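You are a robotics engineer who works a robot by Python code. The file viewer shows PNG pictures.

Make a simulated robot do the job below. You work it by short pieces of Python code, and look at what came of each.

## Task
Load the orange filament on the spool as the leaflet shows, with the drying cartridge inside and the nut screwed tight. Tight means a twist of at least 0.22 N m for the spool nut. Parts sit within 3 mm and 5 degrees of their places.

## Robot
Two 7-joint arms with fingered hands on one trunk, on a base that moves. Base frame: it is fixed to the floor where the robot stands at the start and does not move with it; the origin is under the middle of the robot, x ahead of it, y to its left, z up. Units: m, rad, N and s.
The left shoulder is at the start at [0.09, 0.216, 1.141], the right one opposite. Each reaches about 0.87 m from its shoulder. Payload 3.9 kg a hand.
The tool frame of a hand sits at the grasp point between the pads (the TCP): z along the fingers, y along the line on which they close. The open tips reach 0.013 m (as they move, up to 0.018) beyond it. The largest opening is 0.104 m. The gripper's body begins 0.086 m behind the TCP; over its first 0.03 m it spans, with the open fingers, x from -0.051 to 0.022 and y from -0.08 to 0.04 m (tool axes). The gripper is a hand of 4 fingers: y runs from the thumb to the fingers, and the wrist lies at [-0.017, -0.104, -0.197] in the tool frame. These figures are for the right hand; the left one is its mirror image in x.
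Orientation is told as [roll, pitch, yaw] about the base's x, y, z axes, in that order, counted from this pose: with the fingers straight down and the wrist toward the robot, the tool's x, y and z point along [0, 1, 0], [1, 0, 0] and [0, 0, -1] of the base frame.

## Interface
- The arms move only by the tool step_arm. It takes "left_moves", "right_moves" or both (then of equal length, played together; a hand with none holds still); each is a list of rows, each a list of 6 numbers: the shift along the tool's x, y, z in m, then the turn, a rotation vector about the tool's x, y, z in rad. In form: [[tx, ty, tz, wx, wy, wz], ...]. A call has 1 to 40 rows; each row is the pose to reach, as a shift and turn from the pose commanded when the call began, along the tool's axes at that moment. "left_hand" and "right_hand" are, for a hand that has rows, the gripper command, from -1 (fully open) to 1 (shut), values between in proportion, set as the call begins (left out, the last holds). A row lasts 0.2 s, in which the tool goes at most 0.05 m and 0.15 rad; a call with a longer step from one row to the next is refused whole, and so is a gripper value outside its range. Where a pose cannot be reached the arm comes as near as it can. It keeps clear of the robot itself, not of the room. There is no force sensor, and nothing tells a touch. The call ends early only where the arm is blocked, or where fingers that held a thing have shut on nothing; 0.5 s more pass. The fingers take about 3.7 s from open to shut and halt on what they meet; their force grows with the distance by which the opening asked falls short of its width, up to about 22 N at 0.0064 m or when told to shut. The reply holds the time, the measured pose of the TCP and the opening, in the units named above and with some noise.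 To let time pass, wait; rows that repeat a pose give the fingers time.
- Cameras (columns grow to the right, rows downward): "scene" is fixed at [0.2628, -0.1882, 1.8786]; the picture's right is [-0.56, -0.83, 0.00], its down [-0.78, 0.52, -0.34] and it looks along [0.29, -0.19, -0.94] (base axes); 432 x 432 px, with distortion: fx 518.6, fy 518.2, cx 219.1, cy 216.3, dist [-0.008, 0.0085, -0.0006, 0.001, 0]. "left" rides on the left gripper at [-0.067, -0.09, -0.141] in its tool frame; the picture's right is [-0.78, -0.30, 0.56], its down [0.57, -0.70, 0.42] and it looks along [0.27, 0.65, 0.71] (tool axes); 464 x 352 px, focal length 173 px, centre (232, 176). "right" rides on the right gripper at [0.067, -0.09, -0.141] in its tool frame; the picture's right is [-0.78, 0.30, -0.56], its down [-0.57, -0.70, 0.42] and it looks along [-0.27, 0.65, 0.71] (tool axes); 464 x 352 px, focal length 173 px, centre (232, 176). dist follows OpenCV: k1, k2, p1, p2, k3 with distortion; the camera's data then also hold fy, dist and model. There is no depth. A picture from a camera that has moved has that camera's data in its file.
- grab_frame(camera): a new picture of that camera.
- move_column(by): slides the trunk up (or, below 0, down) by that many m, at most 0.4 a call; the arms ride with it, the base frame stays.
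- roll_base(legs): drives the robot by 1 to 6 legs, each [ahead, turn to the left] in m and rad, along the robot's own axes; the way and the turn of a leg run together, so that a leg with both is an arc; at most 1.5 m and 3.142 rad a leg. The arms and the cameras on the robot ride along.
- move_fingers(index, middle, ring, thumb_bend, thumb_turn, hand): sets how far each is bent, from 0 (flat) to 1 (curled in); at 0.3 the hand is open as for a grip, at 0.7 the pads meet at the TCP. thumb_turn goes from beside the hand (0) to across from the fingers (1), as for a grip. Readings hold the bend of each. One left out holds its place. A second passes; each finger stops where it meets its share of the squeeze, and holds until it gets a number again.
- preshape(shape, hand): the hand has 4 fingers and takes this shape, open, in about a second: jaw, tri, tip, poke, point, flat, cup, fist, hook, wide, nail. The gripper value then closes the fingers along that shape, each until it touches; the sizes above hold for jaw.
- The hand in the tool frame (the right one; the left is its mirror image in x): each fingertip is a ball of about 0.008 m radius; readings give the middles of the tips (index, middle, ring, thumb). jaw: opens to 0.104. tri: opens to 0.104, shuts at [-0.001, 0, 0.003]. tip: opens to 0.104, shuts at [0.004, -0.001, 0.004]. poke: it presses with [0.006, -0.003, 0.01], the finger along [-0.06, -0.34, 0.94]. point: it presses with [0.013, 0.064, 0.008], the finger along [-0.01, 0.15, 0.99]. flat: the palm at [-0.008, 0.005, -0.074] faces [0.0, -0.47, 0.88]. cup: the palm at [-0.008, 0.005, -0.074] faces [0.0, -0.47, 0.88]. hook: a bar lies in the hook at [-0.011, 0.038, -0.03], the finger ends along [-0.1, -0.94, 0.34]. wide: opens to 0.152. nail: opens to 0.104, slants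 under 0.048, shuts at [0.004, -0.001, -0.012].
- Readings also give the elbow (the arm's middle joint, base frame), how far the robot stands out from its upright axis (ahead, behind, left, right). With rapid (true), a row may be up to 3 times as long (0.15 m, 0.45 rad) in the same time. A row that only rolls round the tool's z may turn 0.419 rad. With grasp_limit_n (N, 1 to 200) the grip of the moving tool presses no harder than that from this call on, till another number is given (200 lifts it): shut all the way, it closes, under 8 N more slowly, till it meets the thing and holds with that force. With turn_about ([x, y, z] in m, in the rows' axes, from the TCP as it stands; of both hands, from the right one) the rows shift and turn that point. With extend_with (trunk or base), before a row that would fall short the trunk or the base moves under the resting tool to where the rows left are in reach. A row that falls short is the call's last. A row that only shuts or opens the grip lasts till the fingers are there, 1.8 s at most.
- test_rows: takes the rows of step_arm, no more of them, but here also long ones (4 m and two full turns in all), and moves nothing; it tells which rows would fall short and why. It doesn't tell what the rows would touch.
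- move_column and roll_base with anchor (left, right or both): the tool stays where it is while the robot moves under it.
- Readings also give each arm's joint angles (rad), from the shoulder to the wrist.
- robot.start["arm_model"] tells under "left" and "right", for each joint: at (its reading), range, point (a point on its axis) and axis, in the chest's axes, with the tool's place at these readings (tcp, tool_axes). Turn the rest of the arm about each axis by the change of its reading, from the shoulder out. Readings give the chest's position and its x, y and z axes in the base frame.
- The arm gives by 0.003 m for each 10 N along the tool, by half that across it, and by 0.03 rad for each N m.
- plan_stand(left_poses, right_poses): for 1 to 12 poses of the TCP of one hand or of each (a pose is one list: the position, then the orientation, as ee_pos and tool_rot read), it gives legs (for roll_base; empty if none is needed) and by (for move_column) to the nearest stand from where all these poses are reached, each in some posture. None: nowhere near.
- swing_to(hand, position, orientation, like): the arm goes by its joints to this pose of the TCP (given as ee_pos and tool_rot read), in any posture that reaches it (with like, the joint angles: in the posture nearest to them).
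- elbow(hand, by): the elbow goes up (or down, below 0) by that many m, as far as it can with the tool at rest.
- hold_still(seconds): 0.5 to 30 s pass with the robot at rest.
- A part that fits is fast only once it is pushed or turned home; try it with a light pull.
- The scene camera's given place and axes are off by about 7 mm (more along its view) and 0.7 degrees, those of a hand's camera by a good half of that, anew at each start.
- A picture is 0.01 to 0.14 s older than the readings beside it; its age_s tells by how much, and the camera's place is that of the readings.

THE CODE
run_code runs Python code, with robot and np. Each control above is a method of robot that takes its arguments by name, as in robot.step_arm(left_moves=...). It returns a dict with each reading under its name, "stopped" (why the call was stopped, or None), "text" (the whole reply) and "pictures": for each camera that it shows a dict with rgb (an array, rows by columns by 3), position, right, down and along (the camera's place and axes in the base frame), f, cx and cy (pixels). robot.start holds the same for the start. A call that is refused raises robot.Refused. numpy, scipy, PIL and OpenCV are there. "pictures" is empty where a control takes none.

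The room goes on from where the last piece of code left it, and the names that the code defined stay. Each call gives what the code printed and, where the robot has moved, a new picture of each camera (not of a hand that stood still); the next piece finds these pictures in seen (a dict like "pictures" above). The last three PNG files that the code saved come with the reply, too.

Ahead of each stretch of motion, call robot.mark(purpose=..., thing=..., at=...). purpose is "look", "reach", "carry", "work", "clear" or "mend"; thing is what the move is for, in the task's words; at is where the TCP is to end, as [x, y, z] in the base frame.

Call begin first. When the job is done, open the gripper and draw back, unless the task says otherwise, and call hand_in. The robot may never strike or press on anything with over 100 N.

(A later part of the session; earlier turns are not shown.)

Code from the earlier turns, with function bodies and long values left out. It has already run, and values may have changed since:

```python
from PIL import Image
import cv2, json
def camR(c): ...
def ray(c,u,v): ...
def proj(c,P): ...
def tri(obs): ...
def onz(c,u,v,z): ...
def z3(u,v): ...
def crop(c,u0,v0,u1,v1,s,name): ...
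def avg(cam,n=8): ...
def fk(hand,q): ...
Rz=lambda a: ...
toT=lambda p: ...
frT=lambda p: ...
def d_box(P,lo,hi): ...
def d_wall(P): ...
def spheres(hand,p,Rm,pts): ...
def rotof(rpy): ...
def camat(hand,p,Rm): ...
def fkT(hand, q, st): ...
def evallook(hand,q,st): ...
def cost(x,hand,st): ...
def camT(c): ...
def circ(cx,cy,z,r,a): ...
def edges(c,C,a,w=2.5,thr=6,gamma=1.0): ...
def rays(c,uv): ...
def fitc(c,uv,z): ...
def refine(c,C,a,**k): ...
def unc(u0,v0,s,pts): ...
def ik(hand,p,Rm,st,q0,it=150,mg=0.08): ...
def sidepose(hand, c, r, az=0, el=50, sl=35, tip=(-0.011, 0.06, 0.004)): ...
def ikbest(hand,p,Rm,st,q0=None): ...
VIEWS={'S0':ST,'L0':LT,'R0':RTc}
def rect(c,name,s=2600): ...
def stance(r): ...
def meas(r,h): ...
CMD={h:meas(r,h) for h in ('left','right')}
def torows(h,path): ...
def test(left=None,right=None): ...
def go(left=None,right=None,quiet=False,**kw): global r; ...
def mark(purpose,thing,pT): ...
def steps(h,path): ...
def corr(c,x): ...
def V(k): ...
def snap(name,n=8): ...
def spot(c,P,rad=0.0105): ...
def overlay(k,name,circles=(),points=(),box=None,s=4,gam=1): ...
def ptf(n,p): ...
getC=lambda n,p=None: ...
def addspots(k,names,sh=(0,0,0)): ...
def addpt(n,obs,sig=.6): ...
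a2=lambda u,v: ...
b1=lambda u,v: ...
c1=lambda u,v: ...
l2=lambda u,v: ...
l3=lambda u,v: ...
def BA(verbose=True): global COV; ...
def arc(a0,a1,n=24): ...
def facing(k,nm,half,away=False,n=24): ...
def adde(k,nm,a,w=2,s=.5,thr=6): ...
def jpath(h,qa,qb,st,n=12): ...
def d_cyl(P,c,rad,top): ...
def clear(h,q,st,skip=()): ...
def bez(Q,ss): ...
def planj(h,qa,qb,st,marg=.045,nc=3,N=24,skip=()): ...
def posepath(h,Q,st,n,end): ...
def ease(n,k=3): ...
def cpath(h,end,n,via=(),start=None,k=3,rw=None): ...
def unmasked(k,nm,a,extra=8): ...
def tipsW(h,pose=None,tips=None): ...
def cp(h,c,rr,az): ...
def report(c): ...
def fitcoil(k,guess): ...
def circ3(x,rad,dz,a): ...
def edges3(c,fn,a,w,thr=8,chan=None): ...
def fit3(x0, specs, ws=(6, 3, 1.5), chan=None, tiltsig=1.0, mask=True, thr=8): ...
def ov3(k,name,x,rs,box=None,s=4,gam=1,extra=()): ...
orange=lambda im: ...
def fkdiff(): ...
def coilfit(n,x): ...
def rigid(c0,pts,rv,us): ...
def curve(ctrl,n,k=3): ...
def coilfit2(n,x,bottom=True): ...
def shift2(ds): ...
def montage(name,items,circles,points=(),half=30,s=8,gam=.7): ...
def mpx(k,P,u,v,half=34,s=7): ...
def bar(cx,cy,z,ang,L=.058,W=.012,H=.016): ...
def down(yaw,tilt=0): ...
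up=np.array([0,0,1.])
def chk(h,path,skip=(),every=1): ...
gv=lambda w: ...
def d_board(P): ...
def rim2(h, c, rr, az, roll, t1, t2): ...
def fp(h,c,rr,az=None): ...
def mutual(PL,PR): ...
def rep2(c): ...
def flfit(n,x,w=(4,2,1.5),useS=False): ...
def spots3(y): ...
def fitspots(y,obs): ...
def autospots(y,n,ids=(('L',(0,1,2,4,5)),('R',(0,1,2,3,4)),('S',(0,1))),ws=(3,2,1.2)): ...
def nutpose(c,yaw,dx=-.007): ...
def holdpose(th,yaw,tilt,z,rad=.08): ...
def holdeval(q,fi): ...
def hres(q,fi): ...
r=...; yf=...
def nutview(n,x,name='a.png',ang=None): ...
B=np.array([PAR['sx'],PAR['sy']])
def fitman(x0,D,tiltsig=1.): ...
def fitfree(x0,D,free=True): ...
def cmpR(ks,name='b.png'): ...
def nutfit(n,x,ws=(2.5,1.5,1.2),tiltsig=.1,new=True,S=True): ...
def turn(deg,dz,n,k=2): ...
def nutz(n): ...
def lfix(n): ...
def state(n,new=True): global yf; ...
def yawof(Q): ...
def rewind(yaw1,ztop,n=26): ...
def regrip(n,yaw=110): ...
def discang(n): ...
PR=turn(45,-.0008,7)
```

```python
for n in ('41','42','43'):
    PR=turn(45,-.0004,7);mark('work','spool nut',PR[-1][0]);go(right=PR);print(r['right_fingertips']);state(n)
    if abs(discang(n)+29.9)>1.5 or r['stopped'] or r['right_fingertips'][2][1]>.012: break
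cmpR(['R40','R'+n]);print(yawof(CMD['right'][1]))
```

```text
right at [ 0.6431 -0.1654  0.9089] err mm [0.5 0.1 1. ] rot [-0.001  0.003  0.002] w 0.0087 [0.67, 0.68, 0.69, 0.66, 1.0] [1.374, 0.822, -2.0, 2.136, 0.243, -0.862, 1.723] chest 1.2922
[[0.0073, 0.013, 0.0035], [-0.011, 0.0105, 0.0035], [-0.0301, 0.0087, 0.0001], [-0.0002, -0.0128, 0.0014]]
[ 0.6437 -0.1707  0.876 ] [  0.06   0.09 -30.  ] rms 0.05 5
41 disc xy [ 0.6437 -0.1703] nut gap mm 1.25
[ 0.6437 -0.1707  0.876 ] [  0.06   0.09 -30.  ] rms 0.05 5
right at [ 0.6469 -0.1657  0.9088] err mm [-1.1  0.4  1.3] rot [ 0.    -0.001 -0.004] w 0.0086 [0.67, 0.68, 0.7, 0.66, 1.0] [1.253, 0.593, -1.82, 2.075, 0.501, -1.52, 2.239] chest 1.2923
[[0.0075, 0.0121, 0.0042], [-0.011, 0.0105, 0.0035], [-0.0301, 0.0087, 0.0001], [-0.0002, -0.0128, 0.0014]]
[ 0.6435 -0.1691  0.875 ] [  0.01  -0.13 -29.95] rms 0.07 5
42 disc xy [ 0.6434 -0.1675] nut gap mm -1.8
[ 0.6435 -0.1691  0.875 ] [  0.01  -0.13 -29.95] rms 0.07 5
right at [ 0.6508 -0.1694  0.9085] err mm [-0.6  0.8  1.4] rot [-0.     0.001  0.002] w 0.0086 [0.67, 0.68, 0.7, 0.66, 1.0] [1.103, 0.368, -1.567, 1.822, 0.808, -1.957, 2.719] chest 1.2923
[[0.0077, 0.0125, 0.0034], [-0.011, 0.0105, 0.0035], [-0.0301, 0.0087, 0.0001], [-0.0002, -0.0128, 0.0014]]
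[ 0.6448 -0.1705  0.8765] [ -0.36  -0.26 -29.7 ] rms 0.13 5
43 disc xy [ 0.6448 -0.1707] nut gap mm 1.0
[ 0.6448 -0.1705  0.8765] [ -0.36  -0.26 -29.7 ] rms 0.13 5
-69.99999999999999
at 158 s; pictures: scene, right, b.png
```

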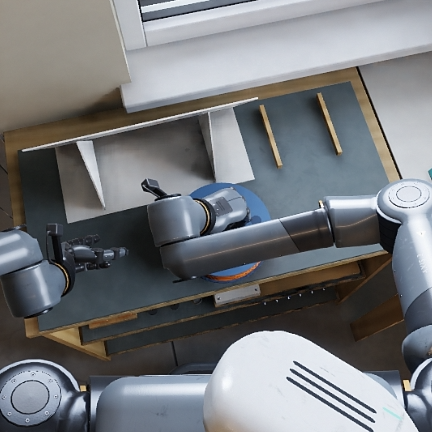

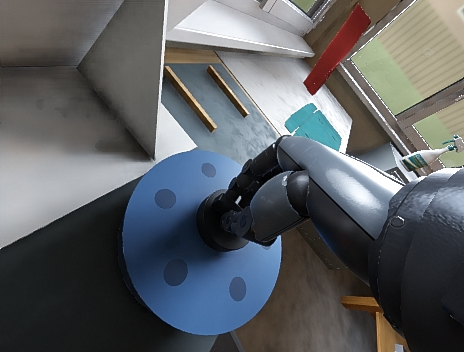

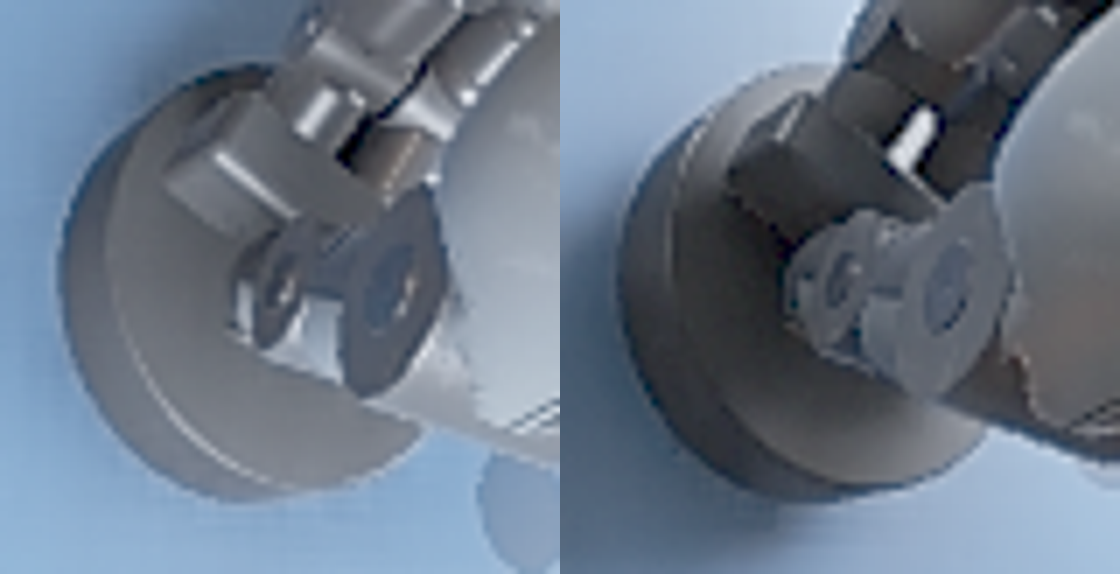

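```python
go(right=[CMD['right']],right_hand=gv(.028),quiet=True)
PR=rewind(110,.8948);mark('reach','spool nut',PR[-1][0]);go(right=PR,quiet=True)
go(right=[CMD['right']],right_hand=1.0);print(r['right_fingertips'])
def state(n,new=True):
    if new:
        for k in 'LRS': snap(k+n,6)
    lfix(n);y=autospots(yf,n,ids=(('L',(0,1,2,3,4)),));o=V('L'+n)['position'];c=o+(y[:3]-o)*(.8763-o[2])/(y[2]-o[2])
    g=(nutz(n)-.0187-.8763)*1e3;print(n,'disc xy',c[:2],'nut gap mm',round(g,2),'corrected',round(g+.95*(c[1]+.1702)*1e3,2));return np.degrees(y[5])
for n in ('34','37','39','41','42','43'): state(n,False)
a0=state('44')
for n,dz in (('45',-.003),('46',-.0003),('47',-.0003),('48',-.0003)):
    PR=turn(25,dz,5);mark('work','spool nut',PR[-1][0]);go(right=PR);print(r['right_fingertips']);a=state(n)
    if abs(a-a0)>1.2 or r['stopped'] or r['right_fingertips'][2][1]>.0115: break
cmpR(['R44','R'+n]);print(yawof(CMD['right'][1]))
```

```text
right at [ 0.6373 -0.1721  0.9084] err mm [-0.7  2.1  0.6] rot [ 0.004  0.    -0.003] w 0.0075 [0.67, 0.68, 0.7, 0.65, 1.0] [1.766, 0.576, -2.405, 1.627, 0.126, 0.607, 0.909] chest 1.2908
[[0.0077, 0.0125, 0.0039], [-0.0112, 0.01, 0.0046], [-0.0296, 0.0088, 0.0007], [0.0, -0.0131, 0.0022]]
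[ 0.6439 -0.1699  0.8771] [ -0.11  -0.08 -29.28] rms 0.04 5
34 disc xy [ 0.644  -0.1708] nut gap mm 5.32 corrected 4.72
[ 0.6439 -0.17    0.8772] [  0.04  -0.04 -29.32] rms 0.02 5
37 disc xy [ 0.644  -0.1711] nut gap mm 4.02 corrected 3.21
[ 0.6429 -0.1701  0.8771] [ -0.05  -0.05 -30.01] rms 0.02 5
39 disc xy [ 0.6429 -0.171 ] nut gap mm 2.3 corrected 1.55
[ 0.643  -0.1695  0.8776] [ -0.04   0.03 -30.02] rms 0.04 5
41 disc xy [ 0.6431 -0.171 ] nut gap mm 1.66 corrected 0.89
[ 0.643  -0.1691  0.8773] [ -0.18  -0.19 -29.9 ] rms 0.07 5
42 disc xy [ 0.6431 -0.1703] nut gap mm 0.48 corrected 0.42
[ 0.6431 -0.1692  0.8771] [ -0.39  -0.28 -29.86] rms 0.13 5
43 disc xy [ 0.6432 -0.1701] nut gap mm 0.24 corrected 0.29
[ 0.6431 -0.1696  0.8771] [  0.08  -0.01 -30.14] rms 0.05 5
44 disc xy [ 0.6432 -0.1706] nut gap mm 0.56 corrected 0.17
right at [ 0.6378 -0.17    0.9082] err mm [0.1 1.3 3.4] rot [ 0.005 -0.003  0.004] w 0.0069 [0.67, 0.68, 0.7, 0.65, 1.0] [1.707, 0.723, -2.332, 1.834, 0.234, 0.237, 1.052] chest 1.2908
[[0.0077, 0.0125, 0.0039], [-0.0112, 0.01, 0.0046], [-0.0296, 0.0088, 0.0007], [0.0, -0.0143, 0.0018]]
[ 0.6434 -0.1696  0.8771] [  0.13  -0.1  -30.06] rms 0.03 5
45 disc xy [ 0.6434 -0.1704] nut gap mm 0.28 corrected 0.06
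right at [ 0.6392 -0.1667  0.908 ] err mm [0.5 1.7 3.5] rot [-0.    -0.001  0.001] w 0.0069 [0.67, 0.68, 0.7, 0.65, 1.0] [1.545, 0.852, -2.161, 2.009, 0.288, -0.204, 1.203] chest 1.2908
[[0.0077, 0.0125, 0.0039], [-0.0112, 0.01, 0.0046], [-0.0304, 0.0066, -0.0004], [0.0, -0.0143, 0.0018]]
[ 0.6433 -0.1695  0.877 ] [ -0.05  -0.08 -30.1 ] rms 0.04 5
46 disc xy [ 0.6434 -0.1703] nut gap mm -0.24 corrected -0.35
right at [ 0.6417 -0.1647  0.9079] err mm [0.7 1.6 3.7] rot [ 0.003 -0.006  0.001] w 0.0069 [0.67, 0.68, 0.7, 0.65, 1.0] [1.351, 0.878, -1.988, 2.103, 0.227, -0.639, 1.475] chest 1.2918
[[0.0077, 0.0125, 0.0039], [-0.0112, 0.01, 0.0046], [-0.0304, 0.0066, -0.0004], [0.0, -0.0143, 0.0018]]
[ 0.643  -0.1697  0.8771] [  0.14  -0.11 -30.08] rms 0.03 5
47 disc xy [ 0.643  -0.1707] nut gap mm 0.06 corrected -0.38
right at [ 0.6441 -0.1642  0.9075] err mm [0.3 1.1 3.6] rot [ 0.006 -0.003  0.002] w 0.0069 [0.67, 0.68, 0.7, 0.65, 1.0] [1.26, 0.794, -1.894, 2.136, 0.262, -1.044, 1.775] chest 1.2921
[[0.0077, 0.0125, 0.0039], [-0.0112, 0.01, 0.0046], [-0.0304, 0.0066, -0.0004], [0.0, -0.0143, 0.0018]]
[ 0.6435 -0.1695  0.8768] [ -0.01  -0.11 -30.02] rms 0.05 5
48 disc xy [ 0.6435 -0.17  ] nut gap mm -0.82 corrected -0.64
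10.000000000000044
at 172 s; pictures: scene, right, b.png
```

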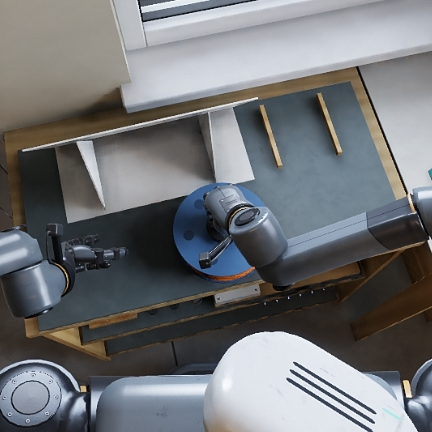

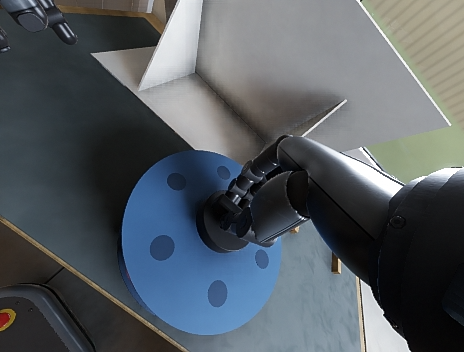

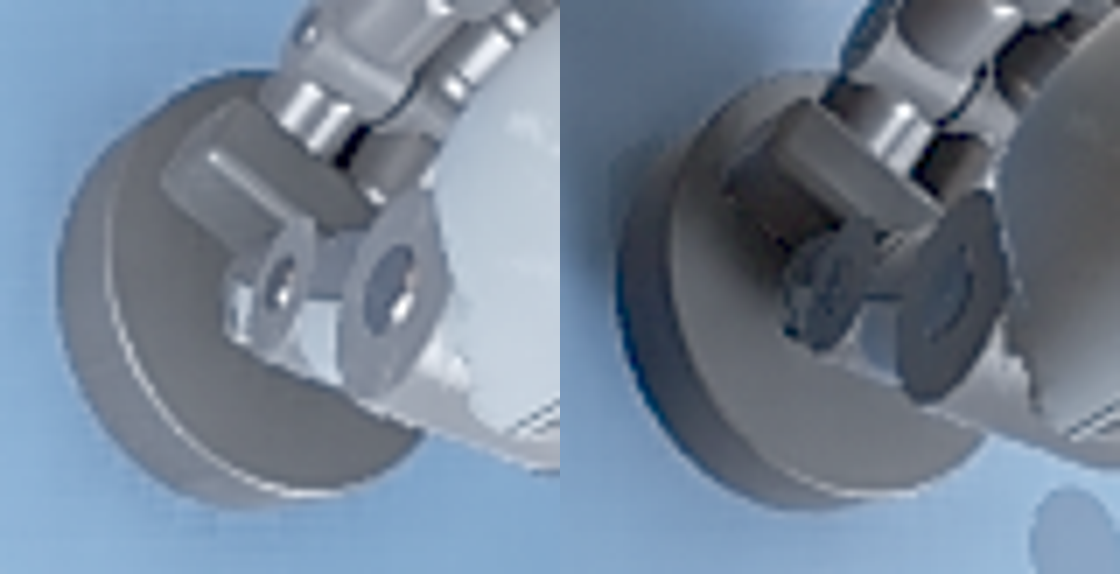

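```python
for n in ('49','50','51','52'):
    PR=turn(20,-.0002,4);mark('work','spool nut',PR[-1][0]);go(right=PR);print(r['right_fingertips']);a=state(n)
    if abs(a-a0)>1.2 or r['stopped'] or r['right_fingertips'][2][1]>.0105: break
cmpR(['R48','R'+n]);print(yawof(CMD['right'][1]))
```

```text
right at [ 0.6469 -0.1647  0.9072] err mm [0.7 0.7 3.5] rot [-0.003 -0.006 -0.001] w 0.0068 [0.67, 0.68, 0.7, 0.65, 1.0] [1.199, 0.681, -1.817, 2.105, 0.347, -1.36, 2.002] chest 1.2923
[[0.0075, 0.0116, 0.0042], [-0.0112, 0.01, 0.0046], [-0.0304, 0.0066, -0.0004], [0.0, -0.0143, 0.0018]]
[ 0.6434 -0.1697  0.8767] [ -0.1   -0.16 -30.07] rms 0.05 5
49 disc xy [ 0.6434 -0.1702] nut gap mm -0.88 corrected -0.84
right at [ 0.6481 -0.1662  0.9071] err mm [-0.3  0.2  3.6] rot [ 0.002 -0.008  0.002] w 0.0068 [0.67, 0.68, 0.7, 0.65, 1.0] [1.145, 0.571, -1.728, 2.042, 0.466, -1.616, 2.222] chest 1.2914
[[0.0075, 0.0116, 0.0042], [-0.0112, 0.01, 0.0046], [-0.0304, 0.0066, -0.0004], [0.0, -0.0143, 0.0018]]
[ 0.6431 -0.1694  0.877 ] [ -0.19  -0.2  -29.94] rms 0.07 5
50 disc xy [ 0.6432 -0.1702] nut gap mm -0.89 corrected -0.93
right at [ 0.6499 -0.1689  0.9068] err mm [-0.3 -0.9  3.5] rot [-0.001 -0.007  0.004] w 0.0067 [0.67, 0.68, 0.7, 0.65, 1.0] [1.084, 0.456, -1.625, 1.932, 0.595, -1.833, 2.438] chest 1.2918
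[[0.0075, 0.0116, 0.0042], [-0.0112, 0.01, 0.0046], [-0.0304, 0.0066, -0.0004], [0.0, -0.0143, 0.0018]]
[ 0.6436 -0.1689  0.877 ] [ -0.06  -0.07 -30.07] rms 0.06 5
51 disc xy [ 0.6436 -0.1698] nut gap mm -1.64 corrected -1.23
right at [ 0.6513 -0.1714  0.9065] err mm [-0.1 -1.2  3.4] rot [-0.003 -0.002  0.003] w 0.0067 [0.67, 0.68, 0.7, 0.65, 1.0] [1.021, 0.351, -1.508, 1.799, 0.712, -2.005, 2.658] chest 1.2915
[[0.0075, 0.0116, 0.0042], [-0.0112, 0.01, 0.0046], [-0.0304, 0.0066, -0.0004], [0.0, -0.0143, 0.0018]]
[ 0.6439 -0.1695  0.8764] [ -0.13   0.01 -30.16] rms 0.02 5
52 disc xy [ 0.6439 -0.1696] nut gap mm -1.79 corrected -1.26
-69.99999999999994
at 177 s; pictures: scene, right, b.png
```

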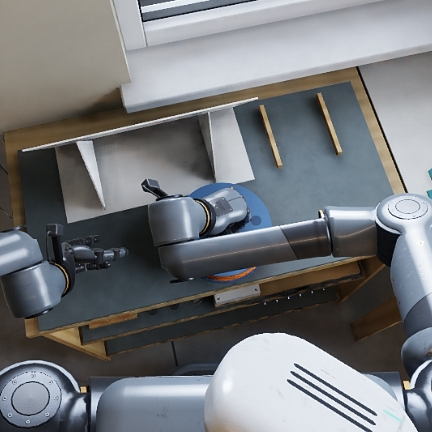

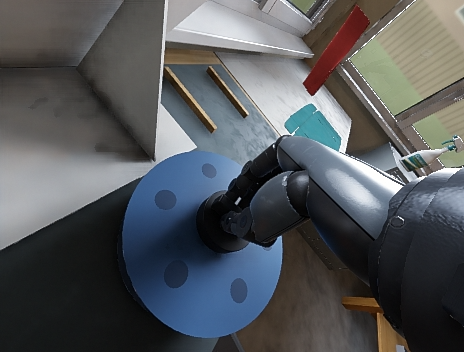

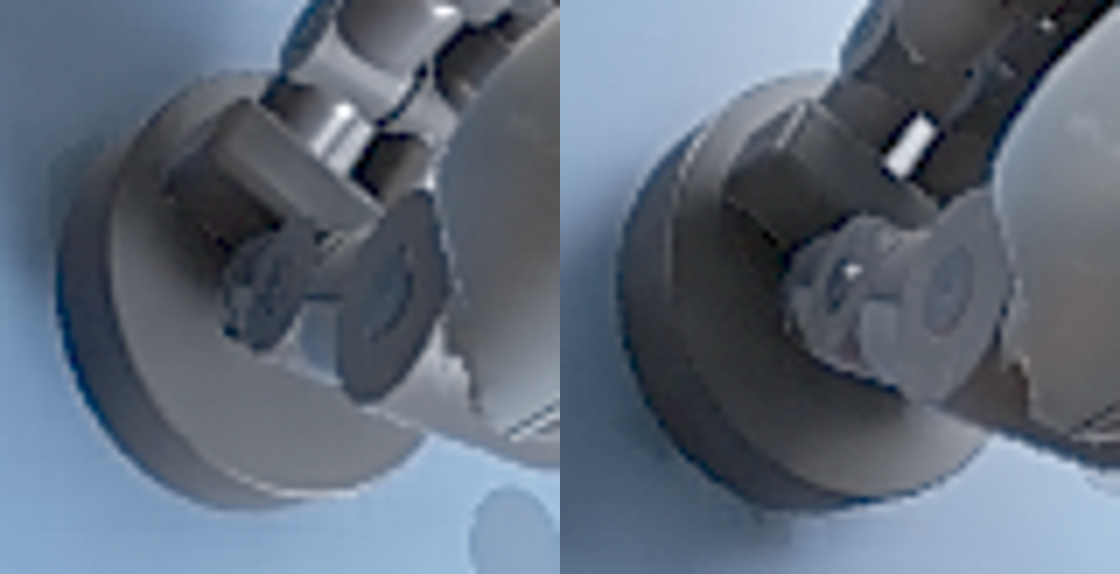

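```python
go(right=[(CMD['right'][0]+up*.003,CMD['right'][1])],right_hand=gv(.028),quiet=True)
PR=rewind(110,.8935);mark('reach','spool nut',PR[-1][0]);go(right=PR,quiet=True)
go(right=[CMD['right']],right_hand=1.0);print(r['right_fingertips'])
a0=state('53');xn=nutfit('53',np.r_[B,.895,0,0],new=False,tiltsig=.002);nutview('53',xn)
for n,dz in (('54',-.003),('55',-.0002),('56',-.0002),('57',-.0002),('58',-.0002)):
    PR=turn(25,dz,5);mark('work','spool nut',PR[-1][0]);go(right=PR);print(r['right_fingertips']);a=state(n)
    if abs(a-a0)>1.2 or r['stopped'] or r['right_fingertips'][2][1]>.0108: break
cmpR(['R53','R'+n]);print(yawof(CMD['right'][1]))
```

```text
right at [ 0.637  -0.1732  0.9063] err mm [-0.9  1.1 -0.2] rot [-0.002 -0.002  0.002] w 0.0101 [0.66, 0.67, 0.69, 0.67, 1.0] [1.785, 0.553, -2.435, 1.634, 0.182, 0.607, 0.867] chest 1.2921
[[0.008, 0.0132, 0.004], [-0.0109, 0.012, 0.0032], [-0.0297, 0.009, -0.0002], [-0.0001, -0.0118, 0.0024]]
[ 0.6429 -0.1694  0.8772] [  0.02  -0.15 -30.05] rms 0.03 5
53 disc xy [ 0.643  -0.1704] nut gap mm -1.05 corrected -1.28
fit [ 0.6436 -0.1724  0.8938] tilt deg [0. 0.] med px 0.09 n [19, 32, 14, 18]
off [-1.0213 -0.1641] gap to disc mm -1.22856337086108
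right at [ 0.6363 -0.1695  0.9075] err mm [-1.4  1.7  4. ] rot [-0.001 -0.005  0.004] w 0.0092 [0.69, 0.67, 0.66, 0.66, 1.0] [1.707, 0.719, -2.335, 1.836, 0.243, 0.229, 1.04] chest 1.2922
[[0.0086, 0.0112, 0.0029], [-0.0106, 0.0122, 0.0038], [-0.0314, 0.0128, 0.0012], [-0.0027, -0.0133, 0.0019]]
[ 0.6443 -0.1691  0.8773] [  0.19  -0.06 -30.61] rms 0.09 5
54 disc xy [ 0.6444 -0.1703] nut gap mm -1.05 corrected -1.16
85.00000000000003
at 186 s; pictures: scene, right, a.png, b.png
```

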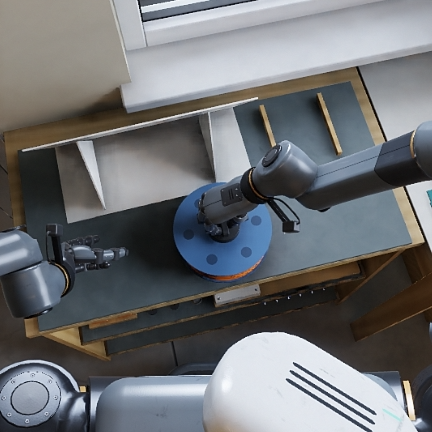

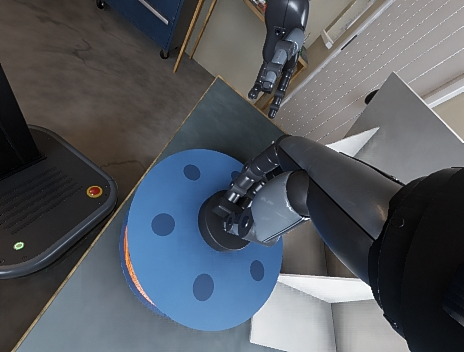

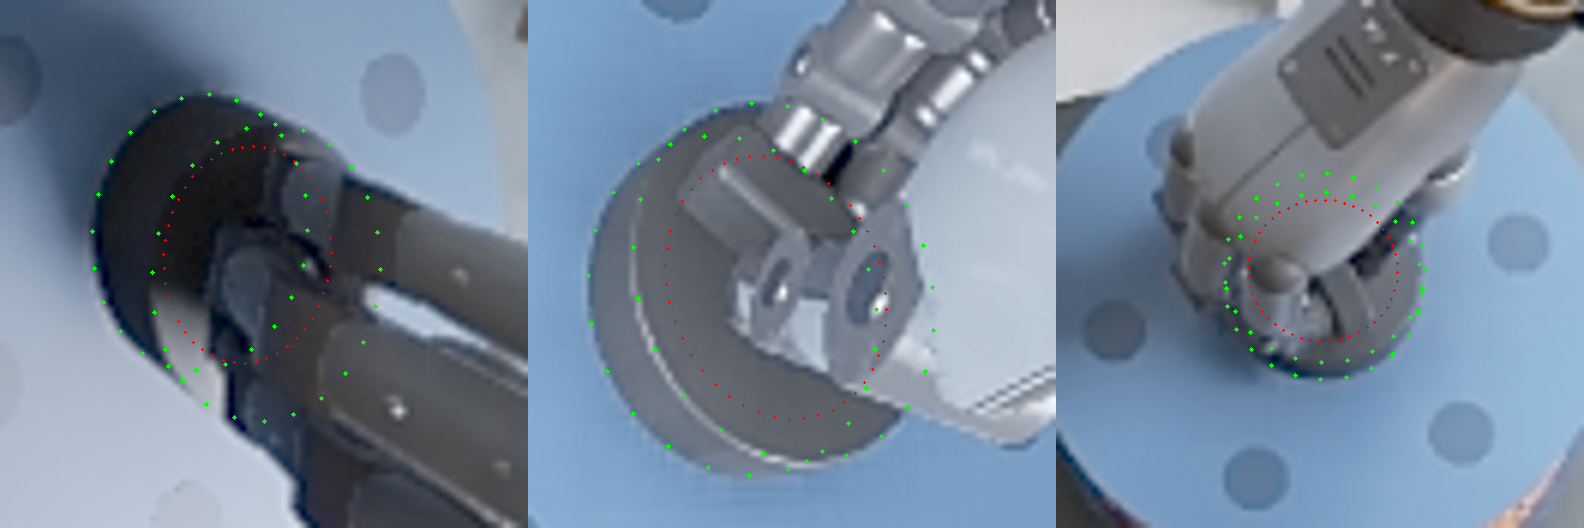

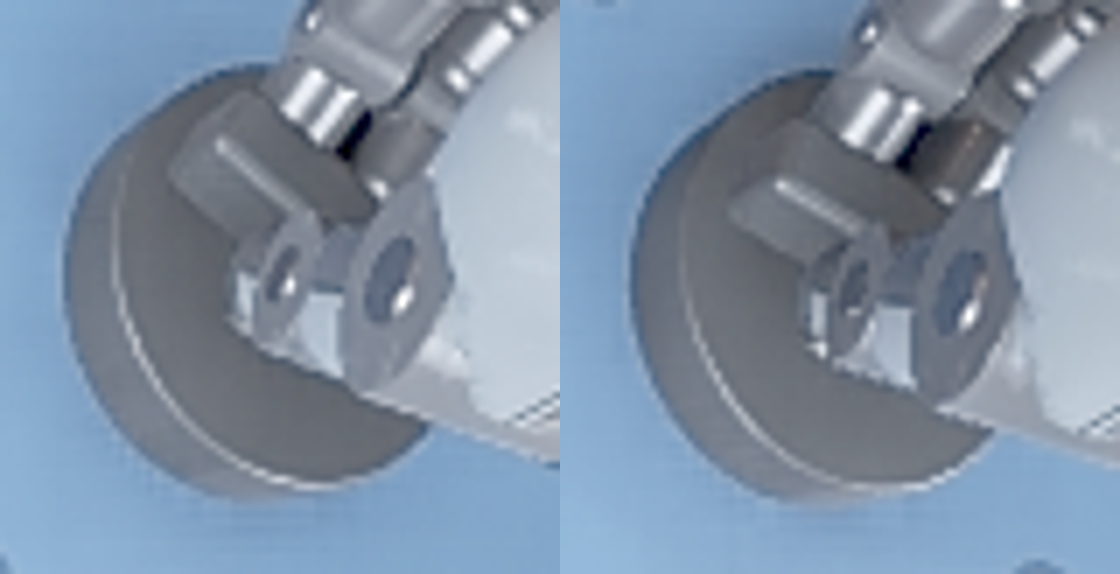

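```python
def topview(k,z,c,half=.04,s=6000):
    g=np.arange(-half,half,1/s);X,Y=np.meshgrid(-g,-g,indexing='ij');Pp=np.stack([c[0]+X,c[1]+Y,np.full_like(X,z)],-1)
    cam=V(k);uv=proj(cam,Pp.reshape(-1,3)).reshape(*X.shape,2).astype(np.float32)
    return cv2.remap((255*(cam['rgb']/255)**.45).astype(np.uint8),uv[...,0],uv[...,1],cv2.INTER_CUBIC)
def barviews(ns,name='a.png'):
    rows=[]
    for cam in 'RS':
        ims=[]
        for n in ns:
            im=topview(cam+n,.9098,B+[-.0005,0],.04,5000).copy()
            for a in range(-40,41,10):
                for rr in (165,-165):
                    cv2.circle(im,(int(200-rr*np.sin(np.radians(a))),int(200-rr*np.cos(np.radians(a)))),2,(255,0,0) if a else (0,255,0),-1)
            ims.append(im)
        rows.append(np.hstack(ims))
    Image.fromarray(np.vstack(rows)).save(name)
PR=turn(9,-.0005,4);mark('work','spool nut',PR[-1][0]);go(right=PR);print(r['right_fingertips']);state('55')
barviews(['53','54','55']);cmpR(['R54','R55'])
```

```text
right at [ 0.6375 -0.1679  0.9062] err mm [-0.5  2.3  3.2] rot [ 0.    -0.008  0.012] w 0.0085 [0.7, 0.67, 0.65, 0.66, 1.0] [1.66, 0.77, -2.285, 1.901, 0.274, 0.082, 1.084] chest 1.2923
[[0.008, 0.0096, 0.0027], [-0.0106, 0.0122, 0.0038], [-0.031, 0.0137, 0.0002], [-0.0034, -0.0136, 0.0031]]
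[ 0.6459 -0.1683  0.8777] [  0.22  -0.29 -33.03] rms 0.22 5
55 disc xy [ 0.6461 -0.1699] nut gap mm -1.41 corrected -1.13
at 187 s; pictures: scene, right, a.png, b.png
```

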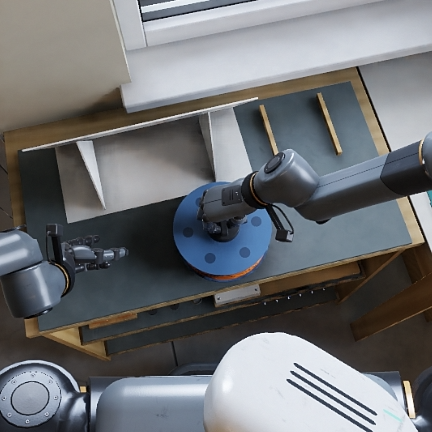

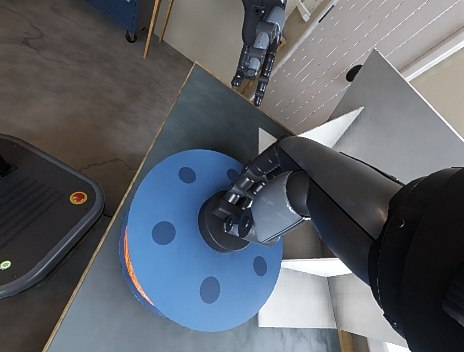

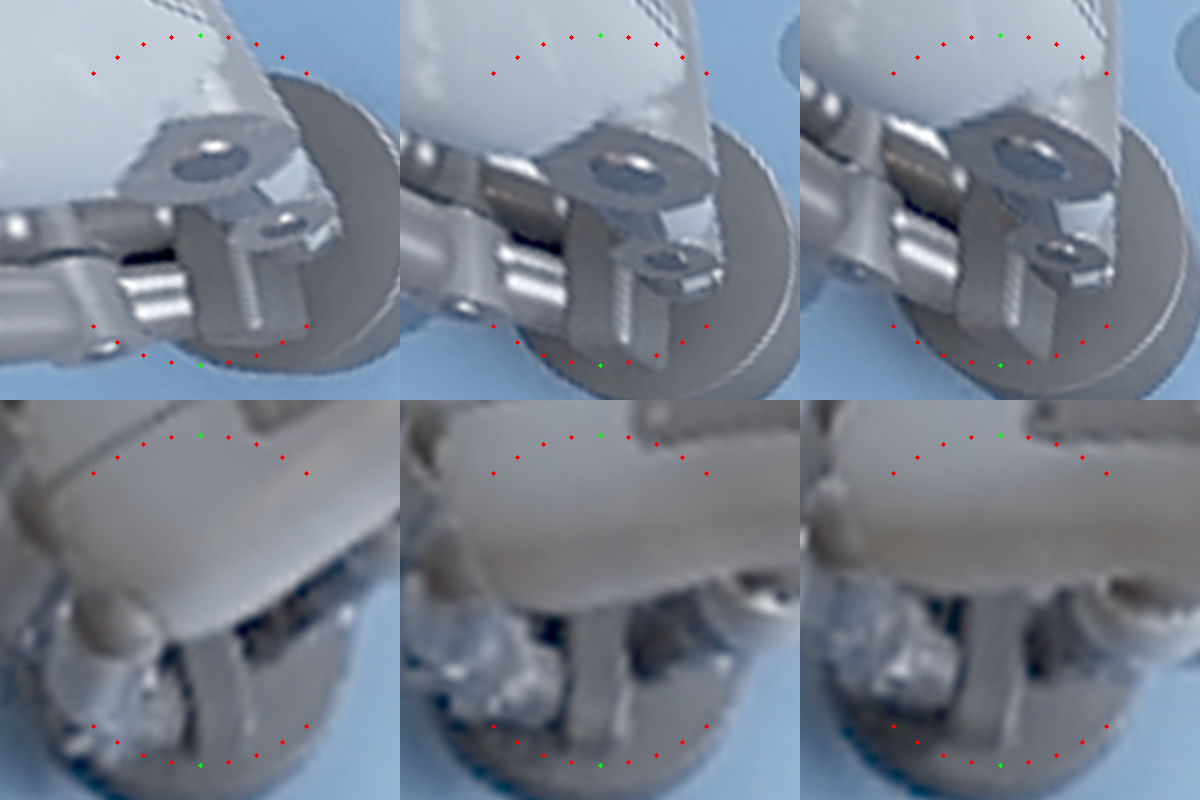

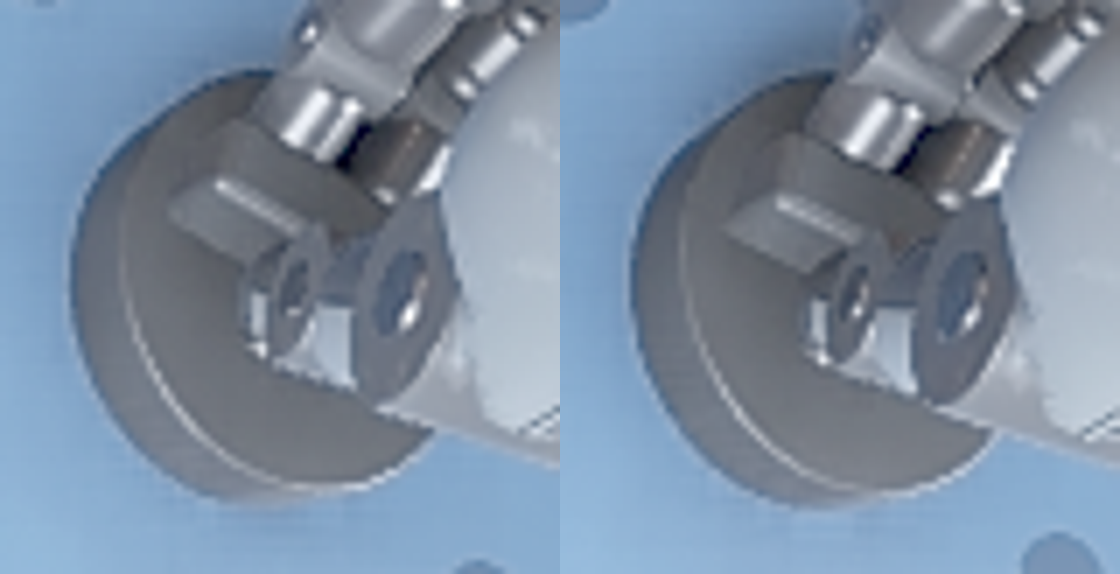

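```python
p,Q=CMD['right'];B=B+[.0008,0];c=np.r_[B,.9]
PR=rigid(c,[c+up*z for z in (-.0025,-.0045,-.0045,-.0045,-.0045,-.0045)],[0,0,-np.radians(7)],[0,0,.25,.5,.75,1])['right']
mark('work','spool nut',PR[-1][0]);go(right=PR);print(r['right_fingertips']);state('56')
barviews(['54','55','56']);cmpR(['R55','R56'])
```

```text
right at [ 0.6385 -0.167   0.9056] err mm [0.3 2.2 7.1] rot [-0.004 -0.013  0.024] w 0.0092 [0.7, 0.67, 0.64, 0.66, 1.0] [1.614, 0.803, -2.236, 1.944, 0.286, -0.038, 1.115] chest 1.2927
[[0.0079, 0.009, 0.0025], [-0.0106, 0.0122, 0.0038], [-0.0315, 0.0149, 0.0015], [-0.0026, -0.0135, 0.003]]
[ 0.6429 -0.1696  0.8773] [  1.98  -3.9  -29.82] rms 0.0 3
56 disc xy [ 0.643  -0.1708] nut gap mm -1.82 corrected -2.37
at 189 s; pictures: scene, right, a.png, b.png
```

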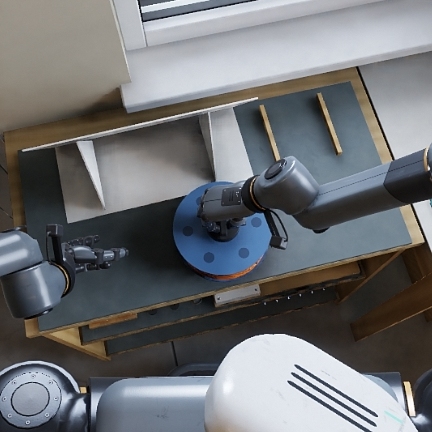

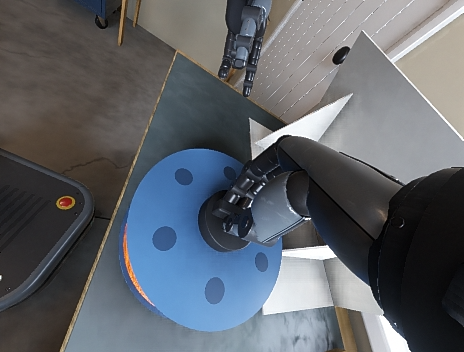

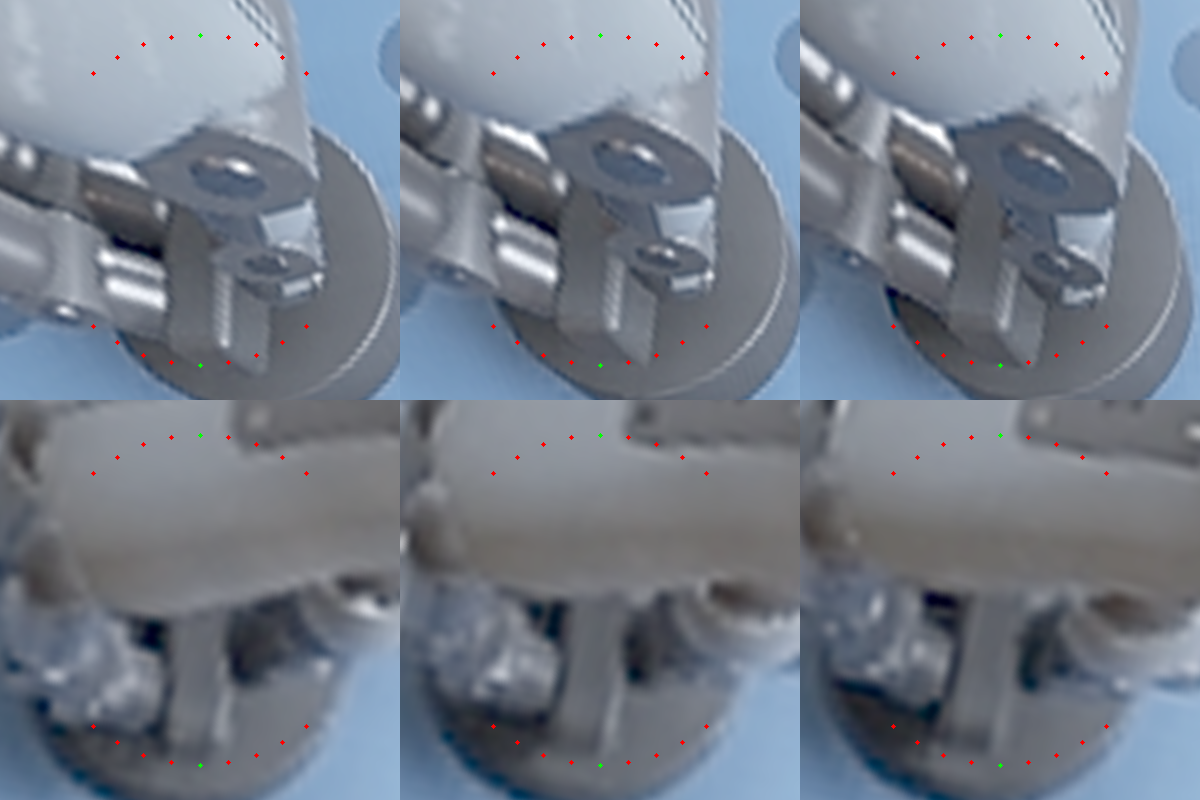

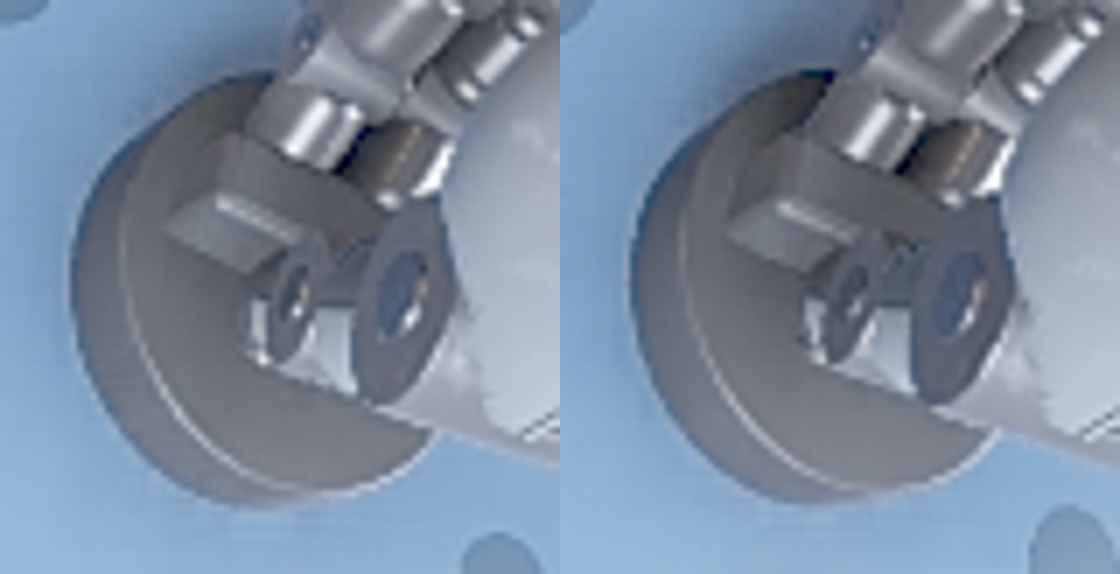

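```python
for n,a in (('54',-30.6),('55',-33),('56',-35),('56',-37)):
    y=np.r_[.646,-.17,.8763,0,0,np.radians(a)]
    for i in range(2): y=autospots(y,n,ids=(('L',(0,1,2,3,4)),('S',(2,3,4,5))))
    print(n)
yf=y
```

```text
[ 0.6441 -0.1701  0.8764] [  0.    -0.07 -30.69] rms 0.17 9
[ 0.6441 -0.1701  0.8764] [  0.    -0.07 -30.7 ] rms 0.17 9
54
[ 0.6456 -0.1699  0.8764] [ -0.25  -0.23 -33.39] rms 0.11 9
[ 0.6455 -0.17    0.8763] [ -0.25  -0.19 -33.44] rms 0.1 9
55
[ 0.6466 -0.1698  0.876 ] [ -0.17  -0.15 -34.93] rms 0.28 9
[ 0.6466 -0.1698  0.8761] [ -0.2   -0.17 -34.94] rms 0.27 9
56
[ 0.6466 -0.1698  0.876 ] [ -0.18  -0.15 -34.93] rms 0.28 9
[ 0.6466 -0.1698  0.8761] [ -0.2   -0.17 -34.94] rms 0.27 9
56
at 189 s; pictures: none, as the robot has not moved
```

```python
p,Q=CMD['right'];end=(np.array([.58,-.38,1.0]),down(60));mark('clear','spool nut',end[0])
PR=[(p+up*z,Q) for z in (.004,.0065,.0075,.009)]
PR+=cpath('right',end,12,via=[p+up*.085],start=PR[-1],k=3)
chk('right',PR,('coil','hub','nut'));o=test(right=PR);go(right=PR,right_hand=-1)
for k in 'LRS': snap(k+'60',8)
yf=autospots(yf,'60',ids=(('L',range(6)),('S',range(6))))
B=B+[.001,.0];xn=fit3(np.r_[B,.894,0,0],[('L60',.0334,-.0187,80,False),('L60',.0334,0,80,True),('S60',.0334,-.0187,80,False),('S60',.0334,0,80,True)],ws=(3,1.5),thr=4,tiltsig=.1)
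overlay('S60','a.png',box=(20,60,430,340),s=3);overlay('L60','b.png',box=(250,190,420,352),s=6,gam=.6);overlay('R60','c.png',s=3)
print(r['text'])
```

```text
right [0.102, 0.103, 0.103, 0.103, 0.105, 0.106, 0.108, 0.112, 0.117, 0.121, 0.126, 0.132, 0.138, 0.149, 0.158, 0.163] [ 1.91  1.59 -2.55  2.09 -0.49  0.41  1.6 ]
every row is in reach
right fingertips at the last pose, as now bent (base frame): [[0.409, -0.548, 0.998], [0.423, -0.561, 0.997], [0.438, -0.575, 1.0], [0.397, -0.571, 0.998]]
right at [ 0.5789 -0.3797  1.0011] err mm [-1.1  0.3  1.1] rot [ 0.004 -0.002  0.004] w 0.1028 [0.31, 0.3, 0.3, 0.3, 0.98] [1.841, 1.618, -2.473, 2.086, -0.543, 0.426, 1.639] chest 1.2922
[ 0.6454 -0.1698  0.8758] [  0.04   0.08 -35.46] rms 0.15 12
fit [ 0.6458 -0.1713  0.8938] tilt deg [1.1 0. ] med px 0.12 n [32, 16, 32, 32]
t: 192.2
left_ee_pos: [0.606, -0.176, 0.929]
left_tool_rot: [-0.68, 0.695, 0.48]
left_gripper_width: 0.0822
left_shape: fingers
left_bend: [0.3, 0.92, 0.68, 0.45, 0.97]
left_fingertips: [[-0.0116, 0.0583, 0.0028], [0.011, -0.0131, -0.0415], [0.0314, 0.012, -0.0015], [-0.0022, -0.0381, 0.0031]]
left_joint angles: [1.11, 1.766, -1.812, 2.334, -2.491, 0.468, -0.307]
left_elbow: [0.5506, 0.1864, 1.3581]
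right_ee_pos: [0.4063, -0.5605, 1.0011]
right_tool_rot: [0.0, -0.005, 0.688]
right_gripper_width: 0.1028
right_shape: jaw
right_bend: [0.31, 0.3, 0.3, 0.3, 0.98]
right_fingertips: [[0.0122, 0.0563, 0.0024], [-0.0112, 0.0604, 0.0041], [-0.0348, 0.0589, 0.001], [0.0, -0.0605, 0.0016]]
right_joint angles: [1.841, 1.618, -2.473, 2.086, -0.543, 0.426, 1.639]
right_elbow: [0.0578, -0.6599, 1.3997]
right joints allow a turn about the tool's z of: [0.175, -5.411]
trunk travel left (down, up): [-0.745, 0.195]
robot x, y, heading: [0.1623, -0.1598, -0.576]
stands out: [0.485, 0.238, 0.577, 0.555]
chest position: [0.1631, -0.1587, 1.2922]
chest axes: [[0.8397, -0.543, 0.0], [0.543, 0.8397, -0.0001], [0.0001, 0.0, 1.0]]
at 192 s; pictures: scene, right, a.png, b.png, c.png
```

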